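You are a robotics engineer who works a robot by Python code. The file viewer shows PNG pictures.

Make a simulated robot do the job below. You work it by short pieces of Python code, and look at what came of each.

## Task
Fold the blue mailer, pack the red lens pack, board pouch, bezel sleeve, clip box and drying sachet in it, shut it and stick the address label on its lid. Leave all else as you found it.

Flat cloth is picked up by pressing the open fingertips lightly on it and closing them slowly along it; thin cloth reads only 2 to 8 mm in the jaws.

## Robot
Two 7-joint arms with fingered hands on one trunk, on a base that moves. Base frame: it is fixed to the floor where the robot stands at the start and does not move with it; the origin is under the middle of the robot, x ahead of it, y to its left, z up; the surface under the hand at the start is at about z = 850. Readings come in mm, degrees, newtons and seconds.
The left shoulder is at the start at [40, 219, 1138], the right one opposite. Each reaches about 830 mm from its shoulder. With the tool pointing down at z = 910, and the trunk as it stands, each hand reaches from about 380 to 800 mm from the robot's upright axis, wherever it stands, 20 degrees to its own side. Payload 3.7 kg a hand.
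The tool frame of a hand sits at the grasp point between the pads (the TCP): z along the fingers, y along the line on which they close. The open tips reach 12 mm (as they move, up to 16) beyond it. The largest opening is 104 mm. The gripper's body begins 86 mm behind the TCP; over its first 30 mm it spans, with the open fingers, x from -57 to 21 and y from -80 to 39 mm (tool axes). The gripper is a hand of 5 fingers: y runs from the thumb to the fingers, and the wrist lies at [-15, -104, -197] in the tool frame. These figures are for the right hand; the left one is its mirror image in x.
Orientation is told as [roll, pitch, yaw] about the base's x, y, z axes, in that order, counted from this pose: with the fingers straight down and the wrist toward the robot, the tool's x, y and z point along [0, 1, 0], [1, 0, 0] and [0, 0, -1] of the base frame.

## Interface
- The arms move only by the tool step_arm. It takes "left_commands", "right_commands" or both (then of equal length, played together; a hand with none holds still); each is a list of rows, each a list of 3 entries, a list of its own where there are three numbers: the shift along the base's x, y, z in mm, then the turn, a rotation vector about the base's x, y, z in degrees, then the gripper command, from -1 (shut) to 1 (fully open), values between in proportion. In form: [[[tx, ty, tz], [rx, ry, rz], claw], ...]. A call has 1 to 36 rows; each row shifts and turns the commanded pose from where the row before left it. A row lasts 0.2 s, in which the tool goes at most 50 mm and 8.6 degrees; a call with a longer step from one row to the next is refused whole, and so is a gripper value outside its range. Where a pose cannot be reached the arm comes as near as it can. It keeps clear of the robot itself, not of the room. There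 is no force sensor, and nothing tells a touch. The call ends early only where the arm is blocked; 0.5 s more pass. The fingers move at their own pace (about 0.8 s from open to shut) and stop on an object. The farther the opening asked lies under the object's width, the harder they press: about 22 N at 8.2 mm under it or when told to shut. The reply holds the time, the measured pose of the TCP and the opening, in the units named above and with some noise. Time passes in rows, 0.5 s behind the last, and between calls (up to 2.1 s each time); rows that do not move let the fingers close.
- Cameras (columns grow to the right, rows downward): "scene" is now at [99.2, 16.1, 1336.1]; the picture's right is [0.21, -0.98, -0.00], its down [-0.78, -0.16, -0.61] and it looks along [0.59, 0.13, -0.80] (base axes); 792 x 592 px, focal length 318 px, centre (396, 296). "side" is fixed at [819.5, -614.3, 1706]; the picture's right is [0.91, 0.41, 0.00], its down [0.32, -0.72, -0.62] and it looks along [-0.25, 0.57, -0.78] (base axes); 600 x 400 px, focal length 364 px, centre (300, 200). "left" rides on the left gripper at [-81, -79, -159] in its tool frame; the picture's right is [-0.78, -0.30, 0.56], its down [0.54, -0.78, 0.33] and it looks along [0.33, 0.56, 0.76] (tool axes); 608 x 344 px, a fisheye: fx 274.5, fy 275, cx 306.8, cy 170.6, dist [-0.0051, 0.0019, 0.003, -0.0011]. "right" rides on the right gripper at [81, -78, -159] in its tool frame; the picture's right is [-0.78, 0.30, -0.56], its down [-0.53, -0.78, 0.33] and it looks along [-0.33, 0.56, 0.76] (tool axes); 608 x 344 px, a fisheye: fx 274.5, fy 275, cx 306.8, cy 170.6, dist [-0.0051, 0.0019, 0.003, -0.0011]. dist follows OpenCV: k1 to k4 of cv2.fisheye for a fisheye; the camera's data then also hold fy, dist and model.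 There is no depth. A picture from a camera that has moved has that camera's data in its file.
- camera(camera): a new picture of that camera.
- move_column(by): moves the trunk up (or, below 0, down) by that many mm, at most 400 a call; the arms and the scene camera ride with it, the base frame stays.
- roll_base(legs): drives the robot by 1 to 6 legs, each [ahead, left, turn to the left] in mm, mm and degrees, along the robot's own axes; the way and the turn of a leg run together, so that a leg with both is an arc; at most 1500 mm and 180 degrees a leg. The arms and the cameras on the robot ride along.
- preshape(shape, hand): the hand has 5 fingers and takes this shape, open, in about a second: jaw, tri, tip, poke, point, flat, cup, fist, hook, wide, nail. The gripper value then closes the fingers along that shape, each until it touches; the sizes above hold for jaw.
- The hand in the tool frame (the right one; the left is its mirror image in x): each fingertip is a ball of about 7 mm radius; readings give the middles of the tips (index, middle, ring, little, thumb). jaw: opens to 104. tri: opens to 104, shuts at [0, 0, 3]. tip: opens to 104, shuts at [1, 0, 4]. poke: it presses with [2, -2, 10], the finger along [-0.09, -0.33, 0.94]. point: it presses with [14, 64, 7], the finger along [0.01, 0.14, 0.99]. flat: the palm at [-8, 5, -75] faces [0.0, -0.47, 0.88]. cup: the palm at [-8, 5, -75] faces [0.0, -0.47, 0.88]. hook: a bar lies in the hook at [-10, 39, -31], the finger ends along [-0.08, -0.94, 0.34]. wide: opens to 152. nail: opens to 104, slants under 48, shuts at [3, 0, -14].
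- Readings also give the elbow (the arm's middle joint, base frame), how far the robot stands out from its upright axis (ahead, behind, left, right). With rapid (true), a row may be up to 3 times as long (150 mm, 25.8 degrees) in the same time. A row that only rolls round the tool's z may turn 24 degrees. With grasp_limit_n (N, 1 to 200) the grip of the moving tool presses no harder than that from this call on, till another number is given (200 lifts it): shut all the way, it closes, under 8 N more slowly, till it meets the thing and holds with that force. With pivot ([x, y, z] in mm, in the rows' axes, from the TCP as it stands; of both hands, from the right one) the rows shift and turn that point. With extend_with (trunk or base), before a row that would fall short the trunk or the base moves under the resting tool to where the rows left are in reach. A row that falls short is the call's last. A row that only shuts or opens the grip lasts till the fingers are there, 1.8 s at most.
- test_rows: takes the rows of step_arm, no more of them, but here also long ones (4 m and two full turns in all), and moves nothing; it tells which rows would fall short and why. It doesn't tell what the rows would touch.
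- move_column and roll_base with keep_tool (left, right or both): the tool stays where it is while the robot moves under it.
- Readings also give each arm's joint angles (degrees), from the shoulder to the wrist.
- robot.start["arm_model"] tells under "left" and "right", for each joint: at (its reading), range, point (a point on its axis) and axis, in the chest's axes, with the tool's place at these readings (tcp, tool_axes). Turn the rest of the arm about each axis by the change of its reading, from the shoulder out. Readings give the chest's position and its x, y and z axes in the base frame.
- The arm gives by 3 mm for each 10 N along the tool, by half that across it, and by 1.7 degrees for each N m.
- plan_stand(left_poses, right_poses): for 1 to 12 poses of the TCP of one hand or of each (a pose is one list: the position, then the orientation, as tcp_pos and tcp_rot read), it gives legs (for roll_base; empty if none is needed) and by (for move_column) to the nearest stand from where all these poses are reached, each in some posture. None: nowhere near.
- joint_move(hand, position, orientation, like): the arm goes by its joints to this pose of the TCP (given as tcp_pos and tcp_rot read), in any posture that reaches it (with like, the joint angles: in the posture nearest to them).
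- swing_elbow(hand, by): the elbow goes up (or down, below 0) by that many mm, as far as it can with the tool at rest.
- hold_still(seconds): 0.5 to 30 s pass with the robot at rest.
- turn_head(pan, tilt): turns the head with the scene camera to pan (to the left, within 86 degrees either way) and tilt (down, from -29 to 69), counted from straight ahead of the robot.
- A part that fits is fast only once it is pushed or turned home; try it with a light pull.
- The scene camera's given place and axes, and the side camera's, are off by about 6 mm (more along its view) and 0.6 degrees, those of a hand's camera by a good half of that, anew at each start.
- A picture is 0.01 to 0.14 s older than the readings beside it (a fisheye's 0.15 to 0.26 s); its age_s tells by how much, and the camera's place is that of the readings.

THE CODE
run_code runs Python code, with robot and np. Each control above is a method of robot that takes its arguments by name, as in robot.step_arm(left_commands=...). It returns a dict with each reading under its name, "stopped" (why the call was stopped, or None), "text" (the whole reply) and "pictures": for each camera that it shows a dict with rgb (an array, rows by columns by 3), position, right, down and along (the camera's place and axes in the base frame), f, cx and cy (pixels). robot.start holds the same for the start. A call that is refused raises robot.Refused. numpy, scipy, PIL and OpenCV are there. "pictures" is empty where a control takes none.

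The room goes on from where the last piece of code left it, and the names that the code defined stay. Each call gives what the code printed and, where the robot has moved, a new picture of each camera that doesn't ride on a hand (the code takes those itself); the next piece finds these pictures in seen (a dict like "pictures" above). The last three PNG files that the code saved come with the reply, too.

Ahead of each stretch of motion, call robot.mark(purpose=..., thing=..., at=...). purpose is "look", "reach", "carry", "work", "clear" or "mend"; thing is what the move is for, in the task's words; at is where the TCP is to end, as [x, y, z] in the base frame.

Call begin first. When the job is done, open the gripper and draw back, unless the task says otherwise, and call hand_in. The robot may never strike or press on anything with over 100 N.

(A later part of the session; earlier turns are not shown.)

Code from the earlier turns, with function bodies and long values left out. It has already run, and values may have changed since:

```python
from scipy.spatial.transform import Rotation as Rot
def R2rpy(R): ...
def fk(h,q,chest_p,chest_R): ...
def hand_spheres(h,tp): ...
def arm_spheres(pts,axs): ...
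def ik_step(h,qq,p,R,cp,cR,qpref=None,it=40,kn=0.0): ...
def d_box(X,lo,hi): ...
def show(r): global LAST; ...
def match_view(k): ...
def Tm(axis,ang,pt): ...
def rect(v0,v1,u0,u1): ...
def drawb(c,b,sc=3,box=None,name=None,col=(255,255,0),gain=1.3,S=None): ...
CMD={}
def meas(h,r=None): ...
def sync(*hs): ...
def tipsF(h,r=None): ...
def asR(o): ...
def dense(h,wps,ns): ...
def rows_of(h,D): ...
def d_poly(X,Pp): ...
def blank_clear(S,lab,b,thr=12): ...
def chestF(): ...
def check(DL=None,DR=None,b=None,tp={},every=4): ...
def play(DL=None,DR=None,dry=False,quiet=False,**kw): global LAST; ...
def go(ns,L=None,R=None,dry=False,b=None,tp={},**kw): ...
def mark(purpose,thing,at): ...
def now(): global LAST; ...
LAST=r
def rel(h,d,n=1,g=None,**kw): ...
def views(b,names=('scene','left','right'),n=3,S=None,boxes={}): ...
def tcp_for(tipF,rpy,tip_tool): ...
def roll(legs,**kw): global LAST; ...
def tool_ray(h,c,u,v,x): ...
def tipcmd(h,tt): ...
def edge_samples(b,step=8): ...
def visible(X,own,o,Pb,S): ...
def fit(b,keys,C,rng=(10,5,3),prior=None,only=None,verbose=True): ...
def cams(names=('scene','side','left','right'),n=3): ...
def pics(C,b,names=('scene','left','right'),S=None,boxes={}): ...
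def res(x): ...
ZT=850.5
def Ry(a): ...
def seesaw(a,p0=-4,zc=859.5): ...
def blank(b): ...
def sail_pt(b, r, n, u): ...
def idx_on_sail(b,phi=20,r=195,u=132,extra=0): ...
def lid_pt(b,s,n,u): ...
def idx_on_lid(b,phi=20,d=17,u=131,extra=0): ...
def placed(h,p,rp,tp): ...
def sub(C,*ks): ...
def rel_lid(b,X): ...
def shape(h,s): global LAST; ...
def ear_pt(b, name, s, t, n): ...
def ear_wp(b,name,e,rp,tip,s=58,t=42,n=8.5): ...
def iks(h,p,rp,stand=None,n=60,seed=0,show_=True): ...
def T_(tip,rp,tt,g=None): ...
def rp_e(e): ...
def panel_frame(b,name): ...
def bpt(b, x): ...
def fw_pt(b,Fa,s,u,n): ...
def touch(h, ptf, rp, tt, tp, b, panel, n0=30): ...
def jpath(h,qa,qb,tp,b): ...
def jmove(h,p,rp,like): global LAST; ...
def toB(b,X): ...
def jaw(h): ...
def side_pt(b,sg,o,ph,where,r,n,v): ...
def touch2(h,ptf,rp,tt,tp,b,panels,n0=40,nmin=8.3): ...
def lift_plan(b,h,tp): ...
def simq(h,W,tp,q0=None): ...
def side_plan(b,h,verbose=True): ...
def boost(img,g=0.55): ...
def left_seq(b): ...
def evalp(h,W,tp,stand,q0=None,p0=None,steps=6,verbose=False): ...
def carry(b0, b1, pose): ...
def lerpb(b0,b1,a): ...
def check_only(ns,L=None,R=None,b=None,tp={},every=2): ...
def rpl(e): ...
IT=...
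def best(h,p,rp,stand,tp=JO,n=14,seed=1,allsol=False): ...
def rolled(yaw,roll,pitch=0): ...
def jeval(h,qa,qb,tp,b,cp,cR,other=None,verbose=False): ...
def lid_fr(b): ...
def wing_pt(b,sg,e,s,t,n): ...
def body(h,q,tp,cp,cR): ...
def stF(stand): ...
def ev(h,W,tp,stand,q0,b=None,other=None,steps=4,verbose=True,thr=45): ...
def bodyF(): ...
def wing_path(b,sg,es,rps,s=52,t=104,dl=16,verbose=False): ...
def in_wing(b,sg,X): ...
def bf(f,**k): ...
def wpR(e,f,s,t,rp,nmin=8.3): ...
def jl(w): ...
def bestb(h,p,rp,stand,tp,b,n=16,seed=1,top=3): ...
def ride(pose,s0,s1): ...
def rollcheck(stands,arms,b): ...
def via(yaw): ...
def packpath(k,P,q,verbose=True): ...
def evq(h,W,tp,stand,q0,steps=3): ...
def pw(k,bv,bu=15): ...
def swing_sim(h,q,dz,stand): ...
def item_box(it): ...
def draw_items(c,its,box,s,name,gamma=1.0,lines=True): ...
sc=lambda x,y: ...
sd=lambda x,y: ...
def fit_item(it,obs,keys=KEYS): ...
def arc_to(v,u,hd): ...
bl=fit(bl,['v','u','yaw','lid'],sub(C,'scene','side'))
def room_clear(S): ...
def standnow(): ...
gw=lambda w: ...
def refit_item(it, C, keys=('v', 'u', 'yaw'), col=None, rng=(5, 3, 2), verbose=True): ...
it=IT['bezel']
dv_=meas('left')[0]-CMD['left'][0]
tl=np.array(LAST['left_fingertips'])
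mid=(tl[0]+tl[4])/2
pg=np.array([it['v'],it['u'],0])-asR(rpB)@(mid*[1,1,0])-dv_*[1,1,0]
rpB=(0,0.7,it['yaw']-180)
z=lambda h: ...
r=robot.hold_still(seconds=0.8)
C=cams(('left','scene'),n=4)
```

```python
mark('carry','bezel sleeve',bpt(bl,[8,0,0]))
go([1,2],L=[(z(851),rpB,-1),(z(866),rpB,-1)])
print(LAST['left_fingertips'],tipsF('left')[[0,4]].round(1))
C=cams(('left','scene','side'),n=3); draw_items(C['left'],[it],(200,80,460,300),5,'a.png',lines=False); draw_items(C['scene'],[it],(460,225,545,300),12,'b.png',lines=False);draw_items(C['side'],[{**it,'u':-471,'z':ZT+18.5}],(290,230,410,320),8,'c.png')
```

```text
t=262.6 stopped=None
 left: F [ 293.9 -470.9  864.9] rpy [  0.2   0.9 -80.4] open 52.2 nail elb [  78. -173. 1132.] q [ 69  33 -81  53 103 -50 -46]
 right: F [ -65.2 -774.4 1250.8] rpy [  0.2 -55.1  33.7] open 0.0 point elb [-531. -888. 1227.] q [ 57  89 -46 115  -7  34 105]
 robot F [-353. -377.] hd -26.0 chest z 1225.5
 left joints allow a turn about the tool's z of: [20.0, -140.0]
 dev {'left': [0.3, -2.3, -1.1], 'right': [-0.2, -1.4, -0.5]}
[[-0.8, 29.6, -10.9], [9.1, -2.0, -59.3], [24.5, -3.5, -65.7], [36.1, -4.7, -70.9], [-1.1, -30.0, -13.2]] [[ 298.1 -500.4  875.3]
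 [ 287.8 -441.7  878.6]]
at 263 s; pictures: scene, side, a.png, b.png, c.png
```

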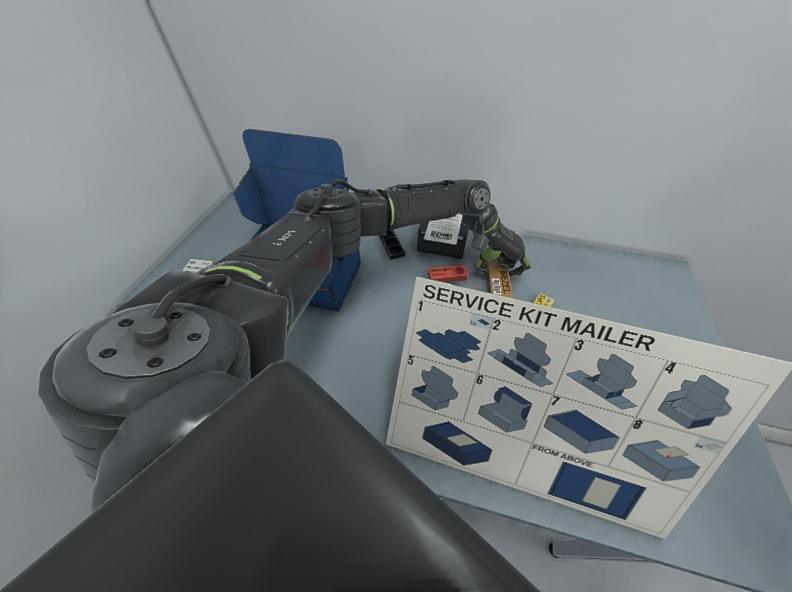

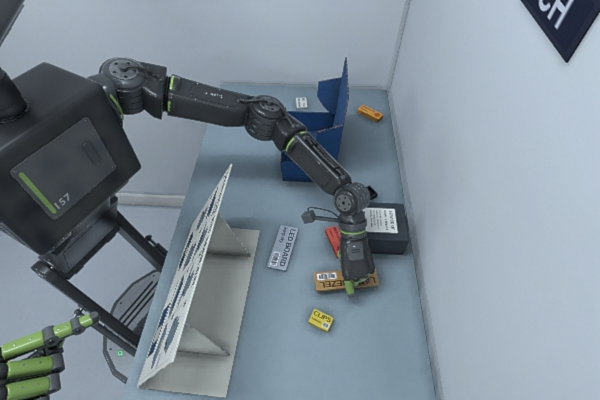

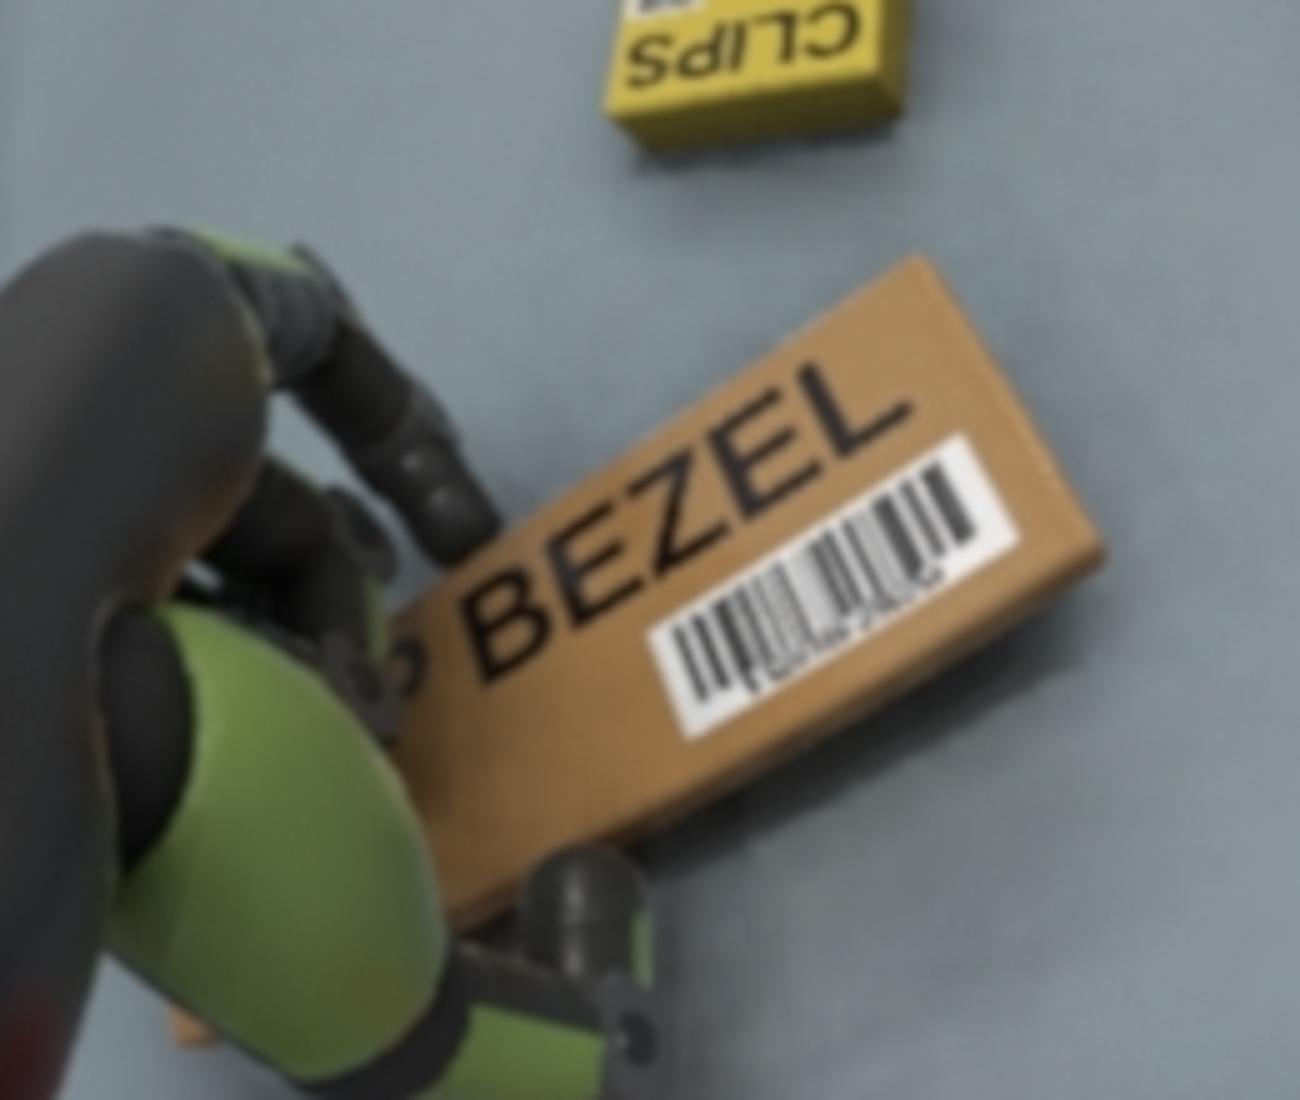

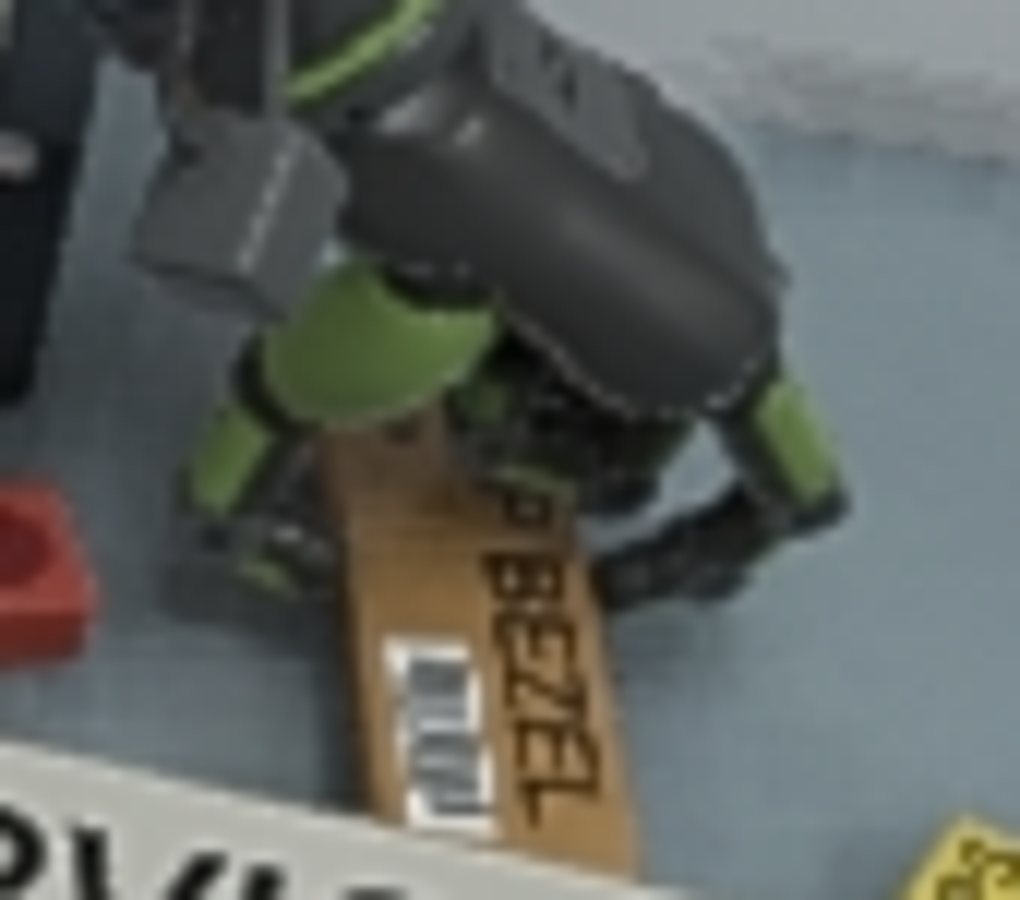

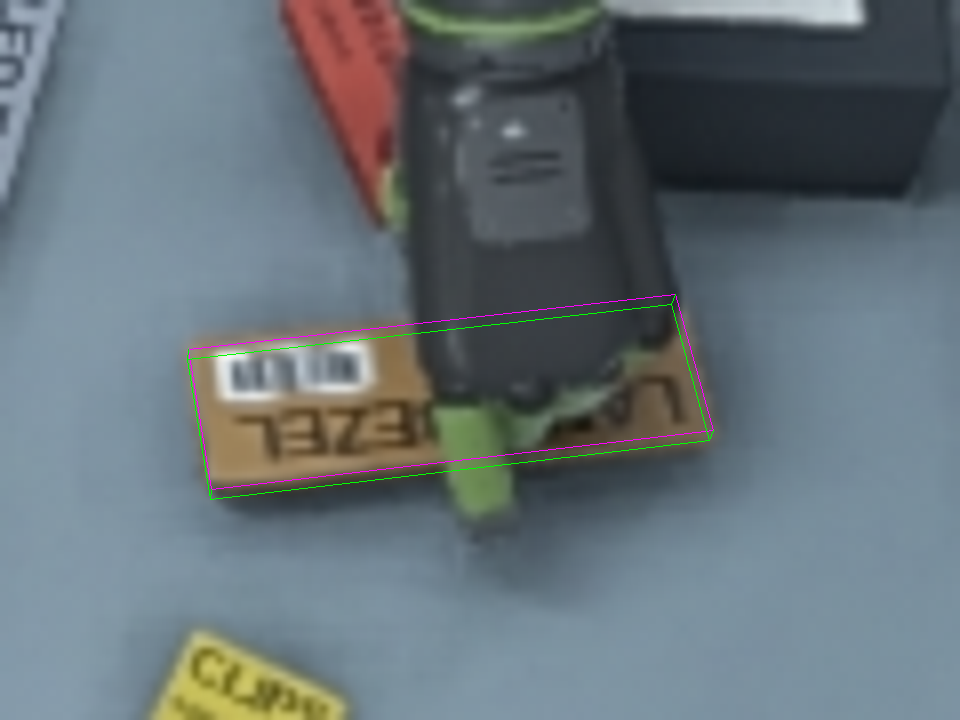

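```python
def nail_tp(tl=None):
    return np.array(LAST['left_fingertips'] if tl is None else tl,float)
def hs_ex(tp,nail=False):
    S,lab=hand_spheres('left',tp)
    if nail:
        w=(tp[0][1]-tp[4][1])/2-29.6
        S=np.vstack([S,[[-1,57+0.6*w,-38,11],[-1,47+0.8*w,-20,9],[0,-46-0.6*w,-30,11]]]); lab=lab+['pip','dip','tip_j']
    return S,lab
def item_pts(it,z0):   # item held centred: length along tool x, width along tool y, bottom at tool z0
    L,W_,H=it['L'],it['W'],it['H']; x0=it.get('x0',0); y0=it.get('y0',0)
    return np.array([[x0+x,y0+y,z0-h,0.5] for x in np.linspace(-L/2,L/2,9) for y in (-W_/2,0,W_/2) for h in (0,H)])
def item_clear(S,k):
    it=IT[k]; a=np.radians(it['yaw']); Rz=np.array([[np.cos(a),np.sin(a),0],[-np.sin(a),np.cos(a),0],[0,0,1]]); X=(S[:,:3]-[it['v'],it['u'],it.get('z',ZT)])@Rz.T
    return d_box(X,[-it['W']/2,-it['L']/2,0],[it['W']/2,it['L']/2,it['H']])-S[:,3]
def chk(W,ns,tp,b,held=None,others=(),nail=False,thr=20,q0=None,stand=None,h='left'):
    D=dense(h,W,ns); cp,cR=chestF() if stand is None else stF(stand); q=np.array(LAST[h+'_joint angles'] if q0 is None else q0,float); ends=np.cumsum(ns); w={}; pp=CMD[h]; ms=[0,0]
    for i,(p,R,g) in enumerate(D):
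        ms=[max(ms[0],np.linalg.norm(p-pp[0])),max(ms[1],np.degrees(Rot.from_matrix(R@pp[1].T).magnitude()))]; pp=(p,R)
        q,ep,er=ik_step(h,q,p,R,cp,cR); _,_,pts,axs=fk(h,q,cp,cR); t=tp(g) if callable(tp) else tp
        S,lab=hs_ex(np.array(t),nail) if h=='left' else hand_spheres(h,t)
        if held is not None: S=np.vstack([S,held]); lab=lab+['item']*len(held)
        S[:,:3]=S[:,:3]@R.T+p; A_=arm_spheres(pts,axs); S=np.vstack([S,A_]); lab=lab+['arm']*len(A_)
        c={k:(round(v),) for k,v in room_clear(S).items() if v<(thr+25 if k in('board','Lwall') else thr)}
        if b is not None: c.update(blank_clear(S,lab,b,thr))
        for k in others:
            d=item_clear(S,k)
            if d.min()<thr: c[k]=(round(d.min()),lab[d.argmin()])
        if ep>1.5: c['ERR']=(-round(ep),)
        for k,v in c.items():
            if v[0]<w.get(k,(999,))[0]: w[k]=v
        if i+1 in ends: print(' ',p.round().astype(int),np.round(R2rpy(R)).astype(int),'q',q.round().astype(int),'elb',pts[3].round().astype(int),'step',np.round(ms).astype(int),{k:(v if len(v)>1 else v[0]) for k,v in w.items()}); w={}; ms=[0,0]
    return q
heldB=item_pts(IT['bezel'],-3.3)
W=[([266,-445,938],(0,0,-76)),([200,-315,950],(0,0,-52)),([124,-160,950],(0,0,-26)),([130,-70,950],(0,0,-6)),(bpt(bl,[-7,-2,92]),(0,0,0)),(bpt(bl,[-4,0,14]),(0,0,0))]
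ns=[4,5,6,3,3,4]
chk(W,ns,nail_tp(),bl,heldB,('lens','pouch','clips'),nail=True)
```

```text
[ 266 -445  938] [  0   0 -76] q [ 76  45 -83  75  97 -50 -27] elb [  75 -111 1170] step [25  1] {}
  [ 200 -315  950] [  0   0 -52] q [ 76  74 -89 111  73 -44  16] elb [  -1   24 1201] step [35  5] {'board': 36}
  [ 124 -160  950] [  0   0 -26] q [ 71 106 -93 131  55 -40  42] elb [-146  107 1246] step [30  4] {'board': 31}
  [130 -70 950] [ 0  0 -6] q [ 73 115 -96 127  51 -41  53] elb [-193  114 1258] step [32  7] {'wR': (20, 'pip')}
  [178 -18 944] [0 0 0] q [ 72 111 -95 114  58 -38  48] elb [-172  111 1254] step [30  2] {}
  [181 -16 865] [0 0 0] q [  73  103 -109  107   41  -28   64] elb [-135  104 1236] step [28  0] {'F': (5, 'f4'), 'table': 18, 'base': (16, 'item'), 'B': (18, 'pip')}
at 263 s; pictures: none, as the robot has not moved
```

```python
W[4]=(bpt(bl,[-4,-1,88]),(0,0,0))
go(ns[:5],L=W[:5])
print(LAST['left_fingertips'])
C=cams(); bl=fit(bl,['v','u','yaw','lid'],sub(C,'scene','side')); p,R=meas('left'); itm={**IT['bezel'],'v':p[0],'u':p[1],'yaw':0,'z':p[2]+3.3}
draw_items(C['left'],[itm],(100,0,560,344),3,'a.png'); draw_items(C['side'],[itm],(240,50,400,200),7,'b.png'); draw_items(C['scene'],[itm],(200,120,400,330),5,'c.png')
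```

```text
t=267.3 stopped=None
 left: F [179.9 -18.8 938.4] rpy [0.  0.  0.3] open 52.3 nail elb [-170.  112. 1257.] q [ 70 110 -94 114  57 -37  50]
 right: F [ -64.8 -772.4 1250.9] rpy [  0.1 -55.1  33.8] open 0.0 point elb [-530. -888. 1229.] q [ 57  89 -47 115  -7  34 105]
 robot F [-353. -377.] hd -26.0 chest z 1225.2
 left joints allow a turn about the tool's z of: [10.0, -140.0]
 dev {'left': [-1.2, -1.4, -1.1], 'right': [0.2, 0.6, -0.4]}
[[-0.8, 29.6, -10.9], [9.1, -2.0, -59.3], [24.5, -3.5, -65.7], [36.1, -4.7, -70.9], [0.0, -30.1, -12.2]]
fit {'v': (185.3, 0.3), 'u': (-16.2, 0.3), 'yaw': (-0.1, 0.2), 'lid': (5.5, 0.2)} n [279, 340] rms 0.67
at 267 s; pictures: scene, side, a.png, b.png, c.png
```

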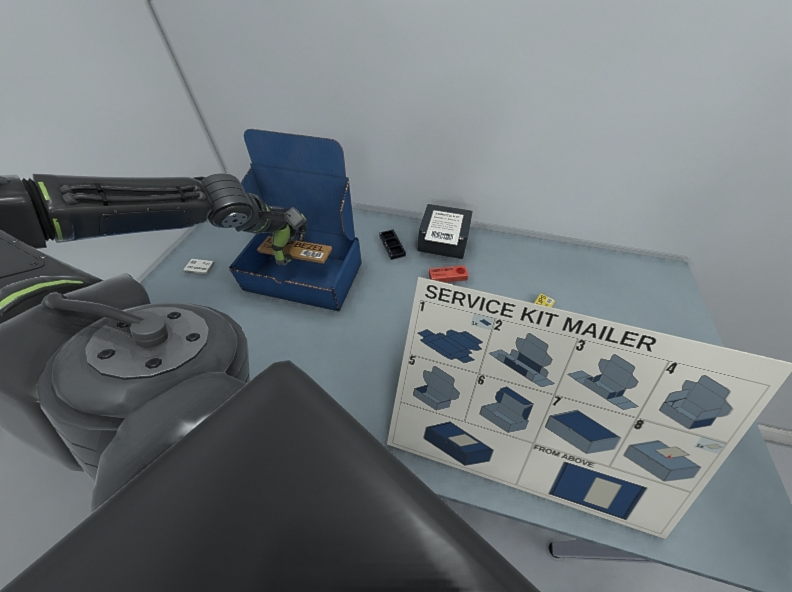

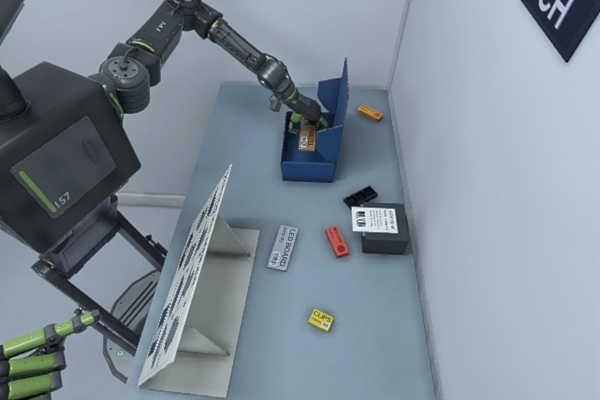

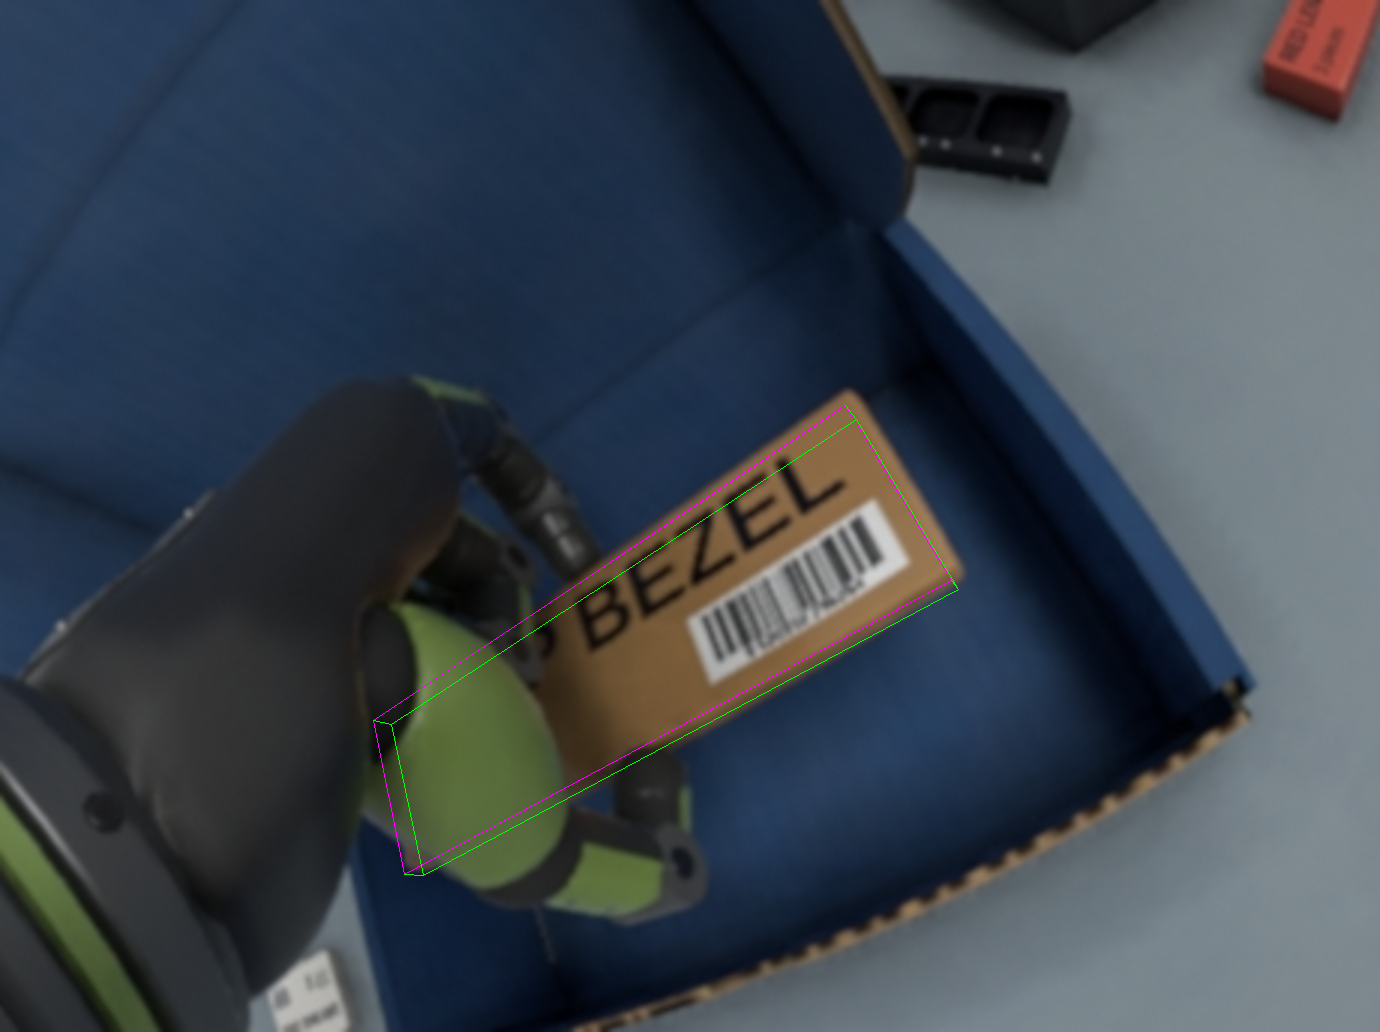

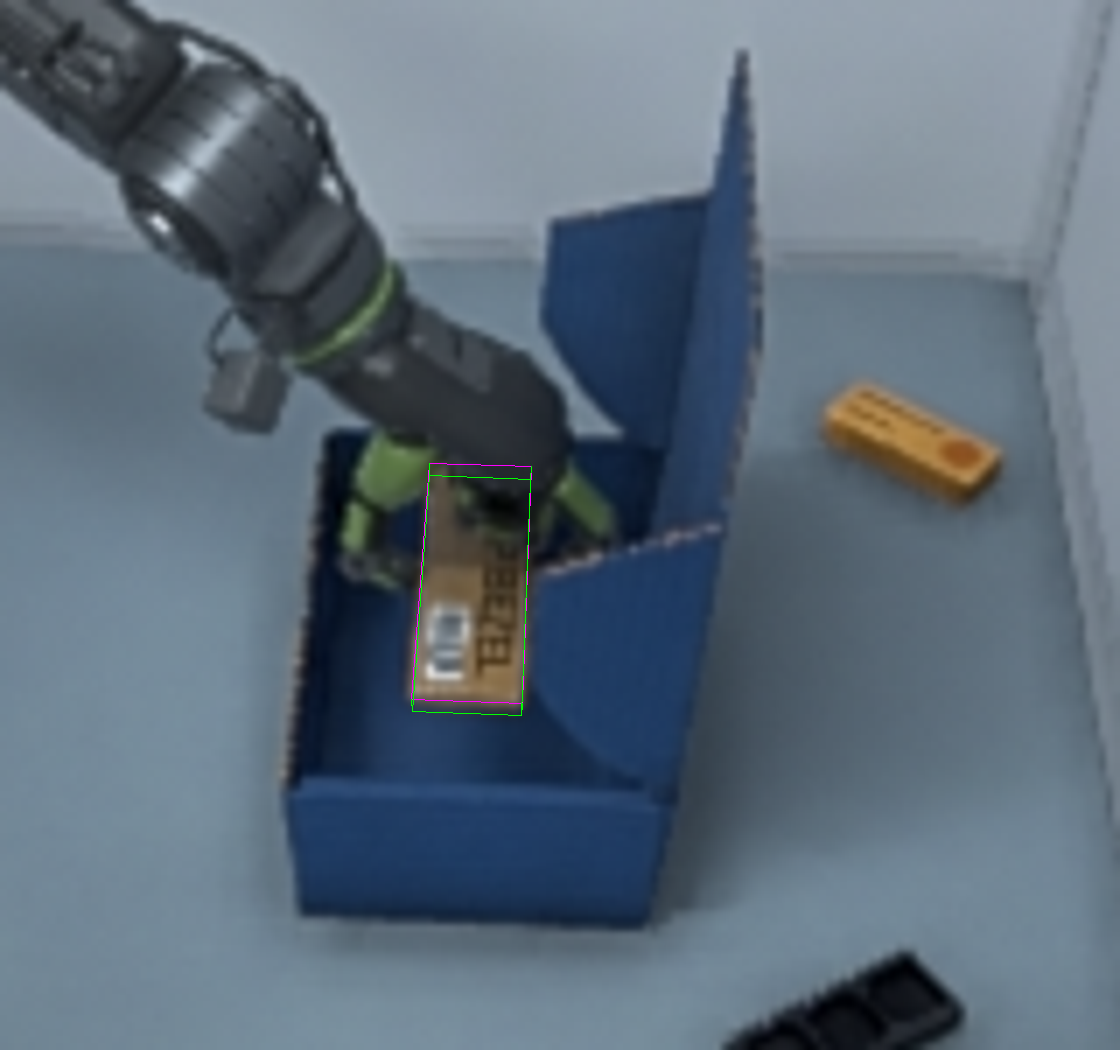

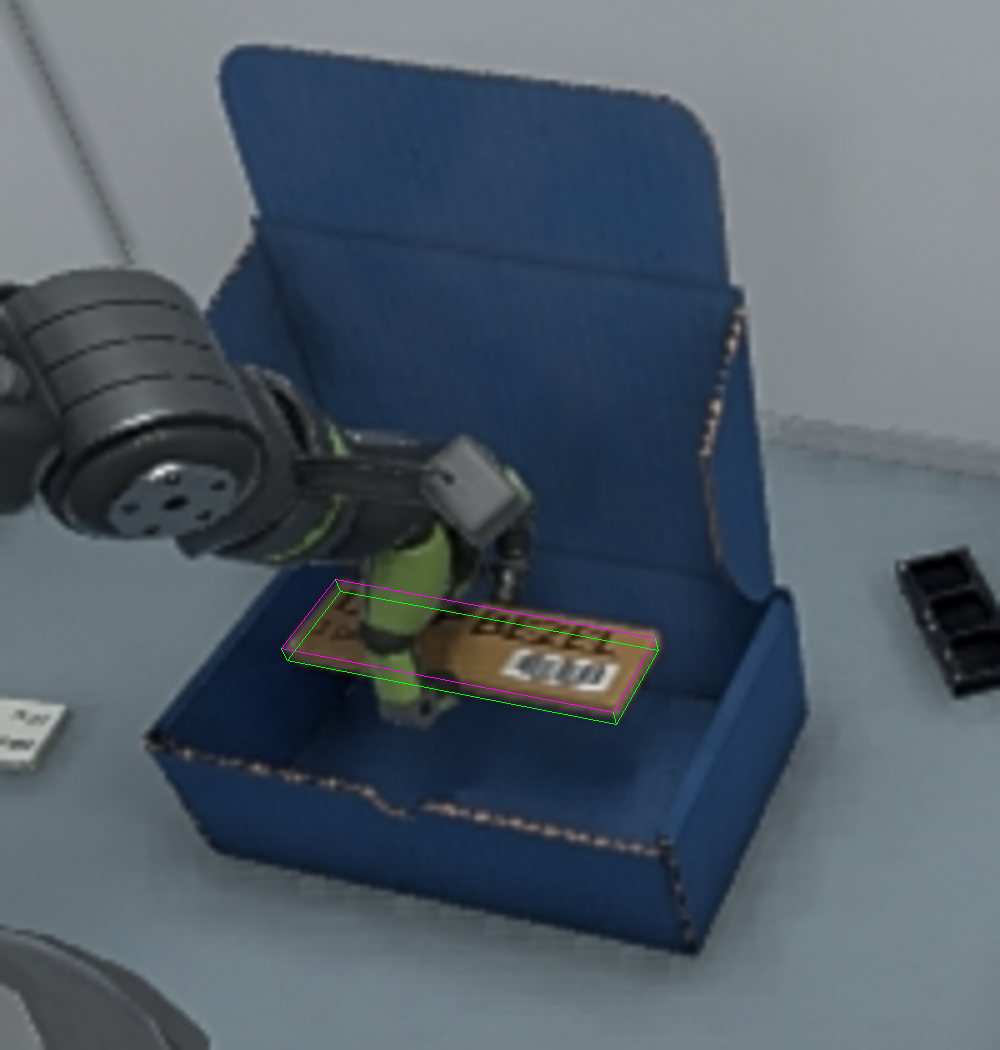

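```python
tpN=nail_tp(); tpNo=tpN.copy(); tpNo[0]=[-0.5,36.5,-6.5]; tpNo[4]=[-0.5,-37,-6.5]
pD=bpt(bl,[0,1,0])*[1,1,0]+[1.0,1.2,850.2]
Wd=[(pD+[0,0,16],(0,0,0),-1),(pD,(0,0,0),-1)]
it=IT['pouch']; rpP=(-20,0.7,it['yaw']); Rp=asR(rpP)
print(np.round(Rp,2))
def nail_tcp(it,rp,zc,tz):   # TCP for the tips' middle (tool z=tz) over the item's middle at height zc
    return np.array([it['v'],it['u'],zc])-asR(rp)@np.array([-0.6,-0.3,tz])
pP=nail_tcp(it,rpP,857.5,-6.5); print(pP)
g_=gw(59)
W2=[(pD+[0,0,4.5],(0,0,0),g_),(pD+[-2,0,45],(0,0,0),g_),(bpt(bl,[-30,-12,100]),(0,0,-3),g_),([122,-140,952],(-6,0,-12),g_),([168,-290,912],(-17,0,-10),g_),(pP+[16,10,24],rpP,g_)]
CMD_save=CMD['left']; CMD['left']=(pD,asR((0,0,0)))
chk(W2+[(pP,rpP,g_)],[2,2,2,4,5,3,2],tpNo,bl,None,('lens','pouch'),nail=True)
CMD['left']=CMD_save
```

```text
[[ 0.16  0.99 -0.07]
 [ 0.93 -0.17 -0.33]
 [-0.34 -0.01 -0.94]]
[ 129.6342461  -378.57292128  851.18359194]
  [186 -14 855] [0 0 0] q [  70  101 -109  105   38  -27   67] elb [-125  104 1233] step [3 0] {'table': -1, 'base': (-3, 'f4'), 'F': (10, 'f4'), 'B': (7, 'pip')}
  [184 -14 895] [0 0 0] q [  70  105 -101  109   49  -31   57] elb [-146  110 1244] step [25  0] {'table': 18, 'base': (16, 'f4'), 'F': (11, 'f4'), 'B': (10, 'pip'), 'lid': (15, 'pip')}
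  [155 -28 952] [ 0  0 -3] q [ 69 114 -93 119  58 -37  47] elb [-188  116 1263] step [36  2] {}
  [ 122 -140  952] [ -6   0 -12] q [ 72 109 -95 131  51 -40  57] elb [-164  113 1250] step [34  3] {'wR': (13, 'pip')}
  [ 168 -290  912] [-17   0 -10] q [ 73  80 -99 122  36 -43  88] elb [ -29   51 1201] step [35  2] {'board': 33}
  [ 146 -369  875] [-20   1 -10] q [ 67  66 -99 120  24 -49 104] elb [  18   -1 1166] step [34  1] {'board': 32, 'pouch': (15, 'f4')}
  [ 130 -379  851] [-20   1 -10] q [ 63  63 -99 120  18 -51 109] elb [  22  -12 1150] step [16  0] {'board': 24, 'table': -1, 'pouch': (4, 'f4')}
at 267 s; pictures: none, as the robot has not moved
```

```python
go([3,2],L=Wd)
W2[3]=([116,-140,952],(-6,0,-12),g_); W2[2]=(bpt(bl,[-34,-12,100]),(0,0,-3),g_)
mark('clear','bezel sleeve',W2[1][0])
go([2,2],L=W2[:2],grasp_limit_n=200)
mark('reach','board pouch',pP)
go([2,4,5,3],L=W2[2:])
print(LAST['left_fingertips'],tipsF('left')[[0,4]].round(1))
C=cams(); IT['bezel'].update(v=bl['v'],u=bl['u']+1,yaw=0,z=ZT+2)
draw_items(C['left'],[it],(100,0,560,344),3,'a.png'); draw_items(C['side'],[IT['bezel'],it],(240,90,400,290),6,'b.png')
```

```text
t=269.5 stopped=None
 left: F [186.8 -14.6 851.2] rpy [ 0.1 -0.1  0.1] open 52.3 nail elb [-123.  102. 1230.] q [  70  101 -109  105   37  -26   69]
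 right: F [ -64.8 -772.5 1251. ] rpy [  0.1 -55.1  33.8] open 0.0 point elb [-532. -893. 1223.] q [ 58  88 -46 115  -8  34 106]
 robot F [-353. -377.] hd -26.0 chest z 1223.0
 left joints allow a turn about the tool's z of: [10.0, -150.0]
 dev {'left': [0.5, -0.6, 1.0], 'right': [0.2, 0.5, -0.3]}
t=270.9 stopped=None
 left: F [185.  -15.4 896.6] rpy [ 0.1 -0.1  0.1] open 57.6 nail elb [-149.  111. 1247.] q [ 68 106 -99 110  48 -31  58]
 right: F [ -64.7 -772.4 1251. ] rpy [  0.1 -55.1  33.8] open 0.0 point elb [-532. -893. 1223.] q [ 58  88 -46 115  -8  34 106]
 robot F [-353. -377.] hd -26.0 chest z 1223.0
 left joints allow a turn about the tool's z of: [10.0, -140.0]
 dev {'left': [0.7, -1.4, 1.4], 'right': [0.3, 0.5, -0.3]}
t=274.8 stopped=None
 left: F [ 146.3 -369.5  874.6] rpy [-20.2   0.6 -10. ] open 58.1 nail elb [  17.   -4. 1164.] q [ 67  67 -99 121  24 -49 104]
 right: F [ -63.8 -774.4 1250.2] rpy [  0.2 -55.1  33.8] open 0.0 point elb [-533. -891. 1228.] q [ 57  89 -47 115  -7  34 105]
 robot F [-353. -377.] hd -26.0 chest z 1226.1
 left joints allow a turn about the tool's z of: [360.0, -110.0]
 dev {'left': [0.6, -0.9, -0.6], 'right': [1.2, -1.4, -1.1]}
[[-0.2, 35.6, -6.3], [8.8, -2.9, -47.2], [25.8, -7.0, -55.4], [35.6, -9.6, -61.6], [-0.5, -35.6, -7.6]] [[ 181.7 -373.8  880.2]
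 [ 111.7 -361.2  882.3]]
at 275 s; pictures: scene, side, a.png, b.png
```

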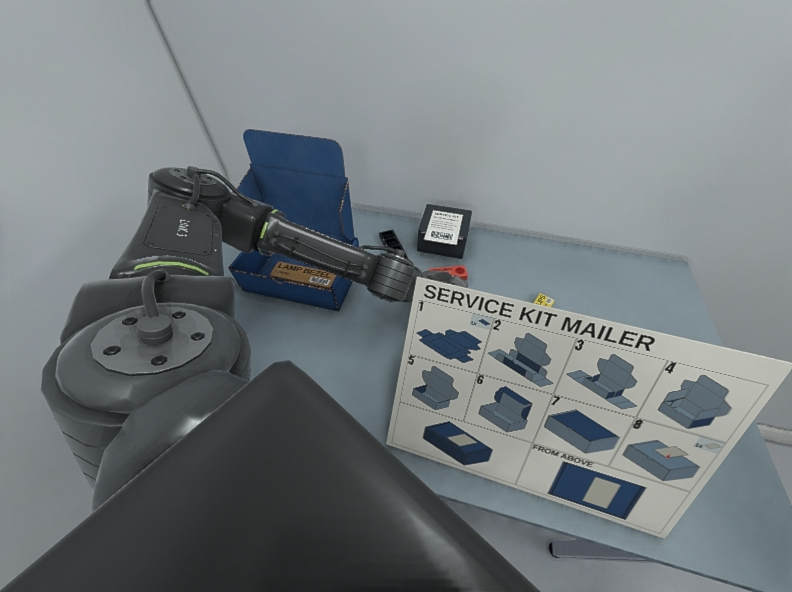

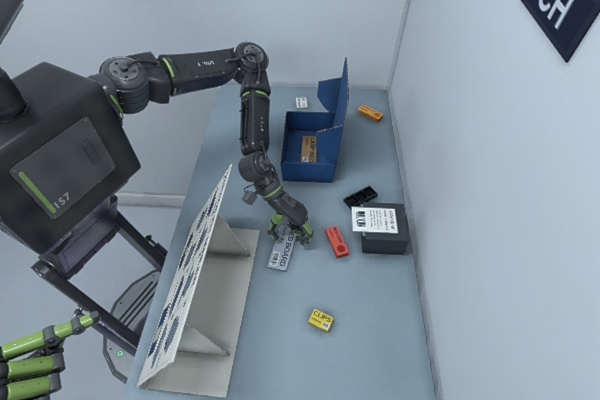

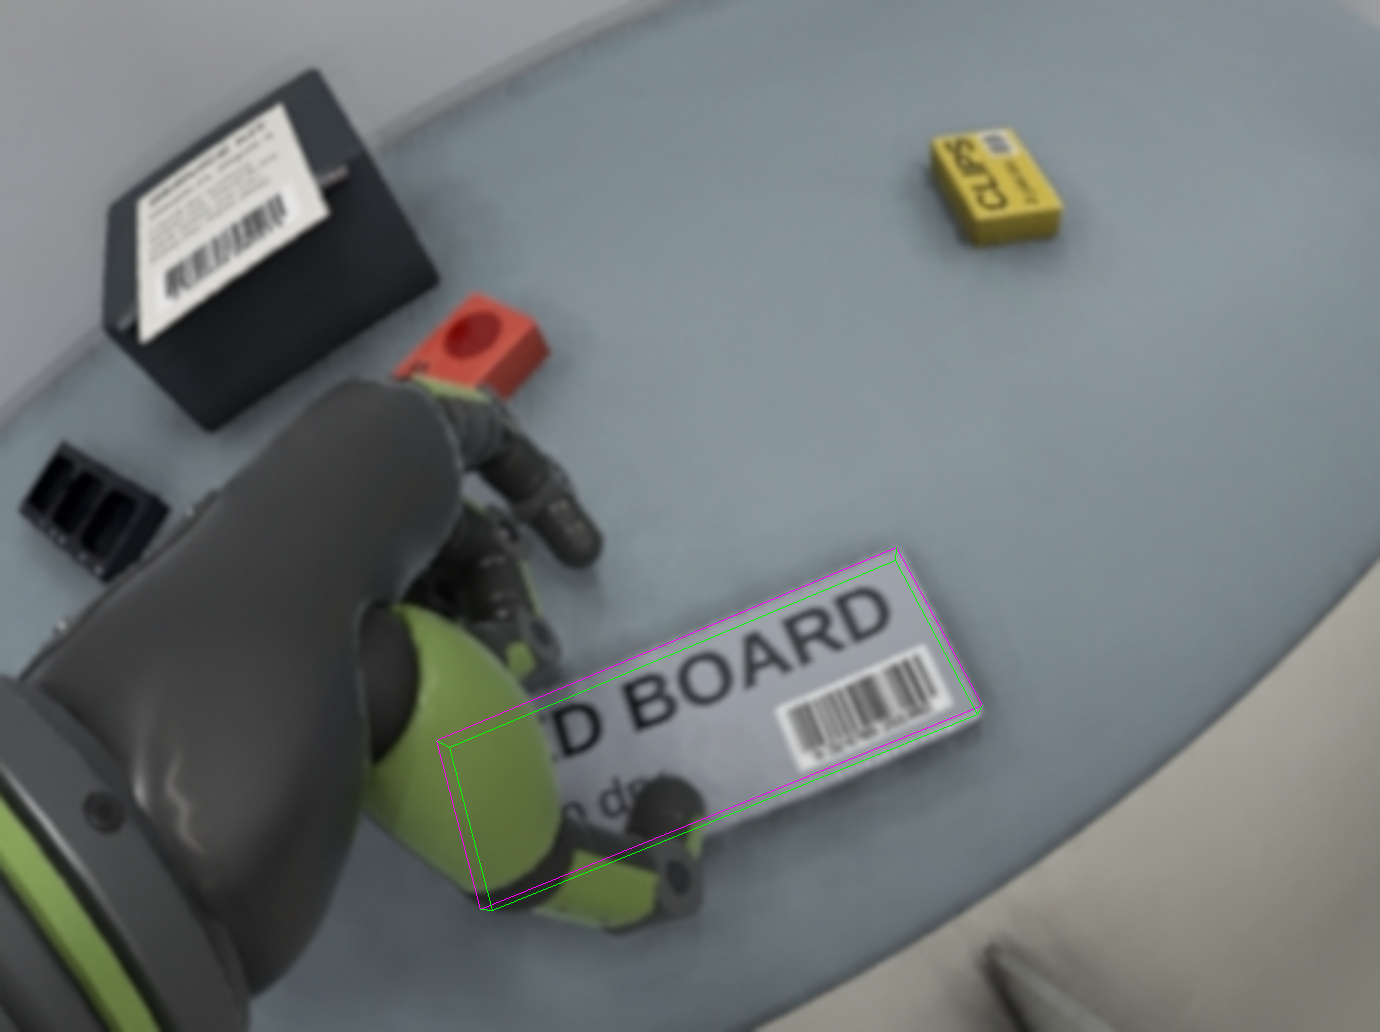

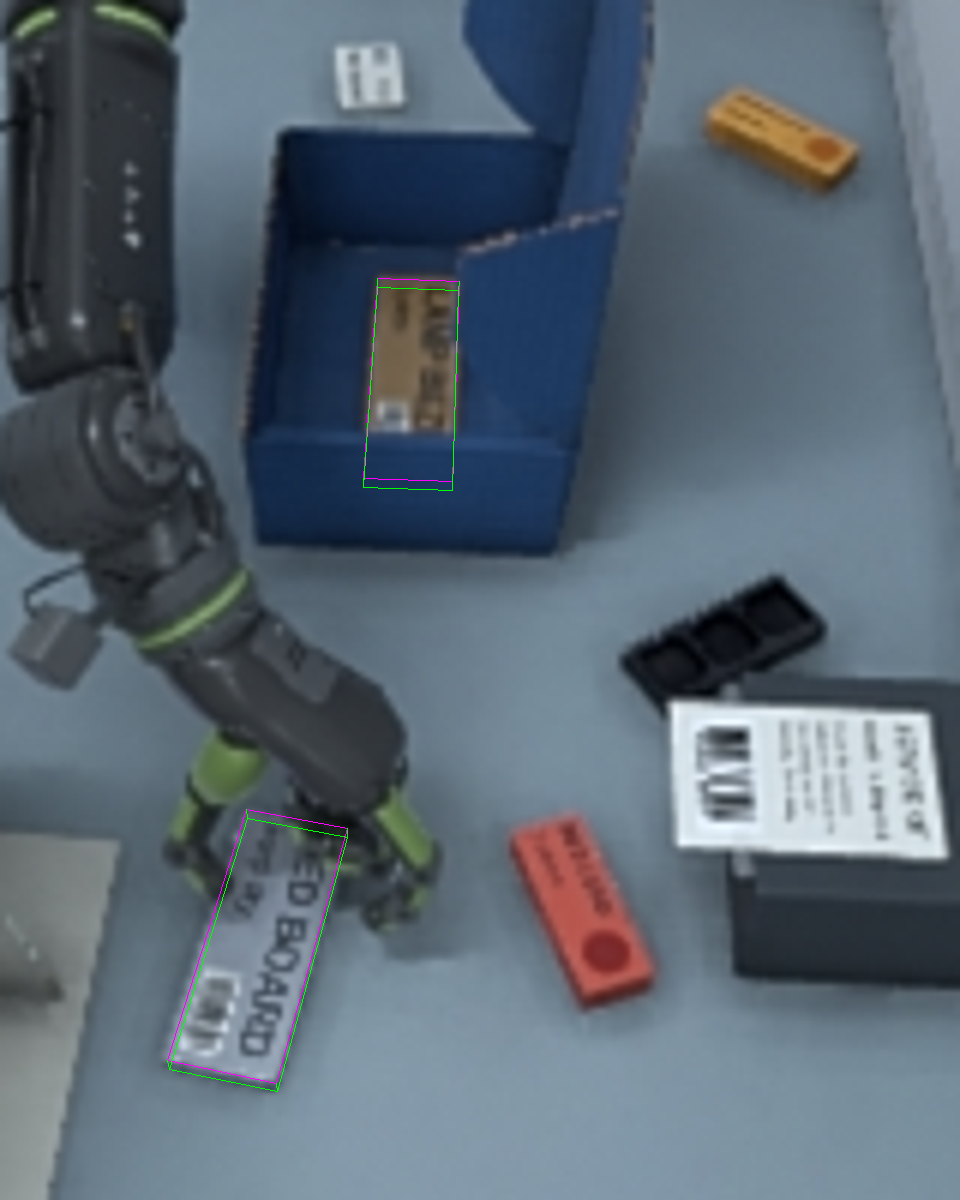

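```python
IT['pouch'].update(v=128.8,W=50); it=IT['pouch']
dv_=meas('left')[0]-CMD['left'][0]; g_=gw(61.5)
pP=nail_tcp(it,rpP,857.8,-5.8)-dv_*[1,1,0]
go([2,2],L=[(pP+[3,2,10],rpP,g_),(pP+[0,0,-1.2],rpP,g_)])
print(LAST['left_fingertips'],tipsF('left')[[0,4]].round(1))
C=cams(('left','side'),n=3); draw_items(C['left'],[it],(200,80,460,320),5,'a.png'); draw_items(C['side'],[it],(245,195,335,285),10,'b.png',lines=False)
```

```text
t=276.1 stopped=None
 left: F [ 128.4 -379.5  855.2] rpy [-20.2   0.6 -10.2] open 60.0 nail elb [  24.  -14. 1157.] q [  64   64 -101  120   17  -50  110]
 right: F [ -65.6 -773.6 1249. ] rpy [  0.1 -55.1  33.8] open 0.0 point elb [-533. -891. 1228.] q [ 57  89 -47 115  -7  34 104]
 robot F [-353. -377.] hd -26.0 chest z 1227.8
 left joints allow a turn about the tool's z of: [350.0, -110.0]
 dev {'left': [0.3, -2.1, 4.3], 'right': [-0.6, -0.6, -2.3]}
[[0.2, 37.4, -4.3], [8.8, -2.9, -47.2], [25.8, -7.0, -55.4], [35.6, -9.6, -61.6], [-0.3, -38.4, -6.3]] [[ 165.6 -384.5  858.8]
 [  91.  -370.9  861.6]]
at 276 s; pictures: scene, side, a.png, b.png
```

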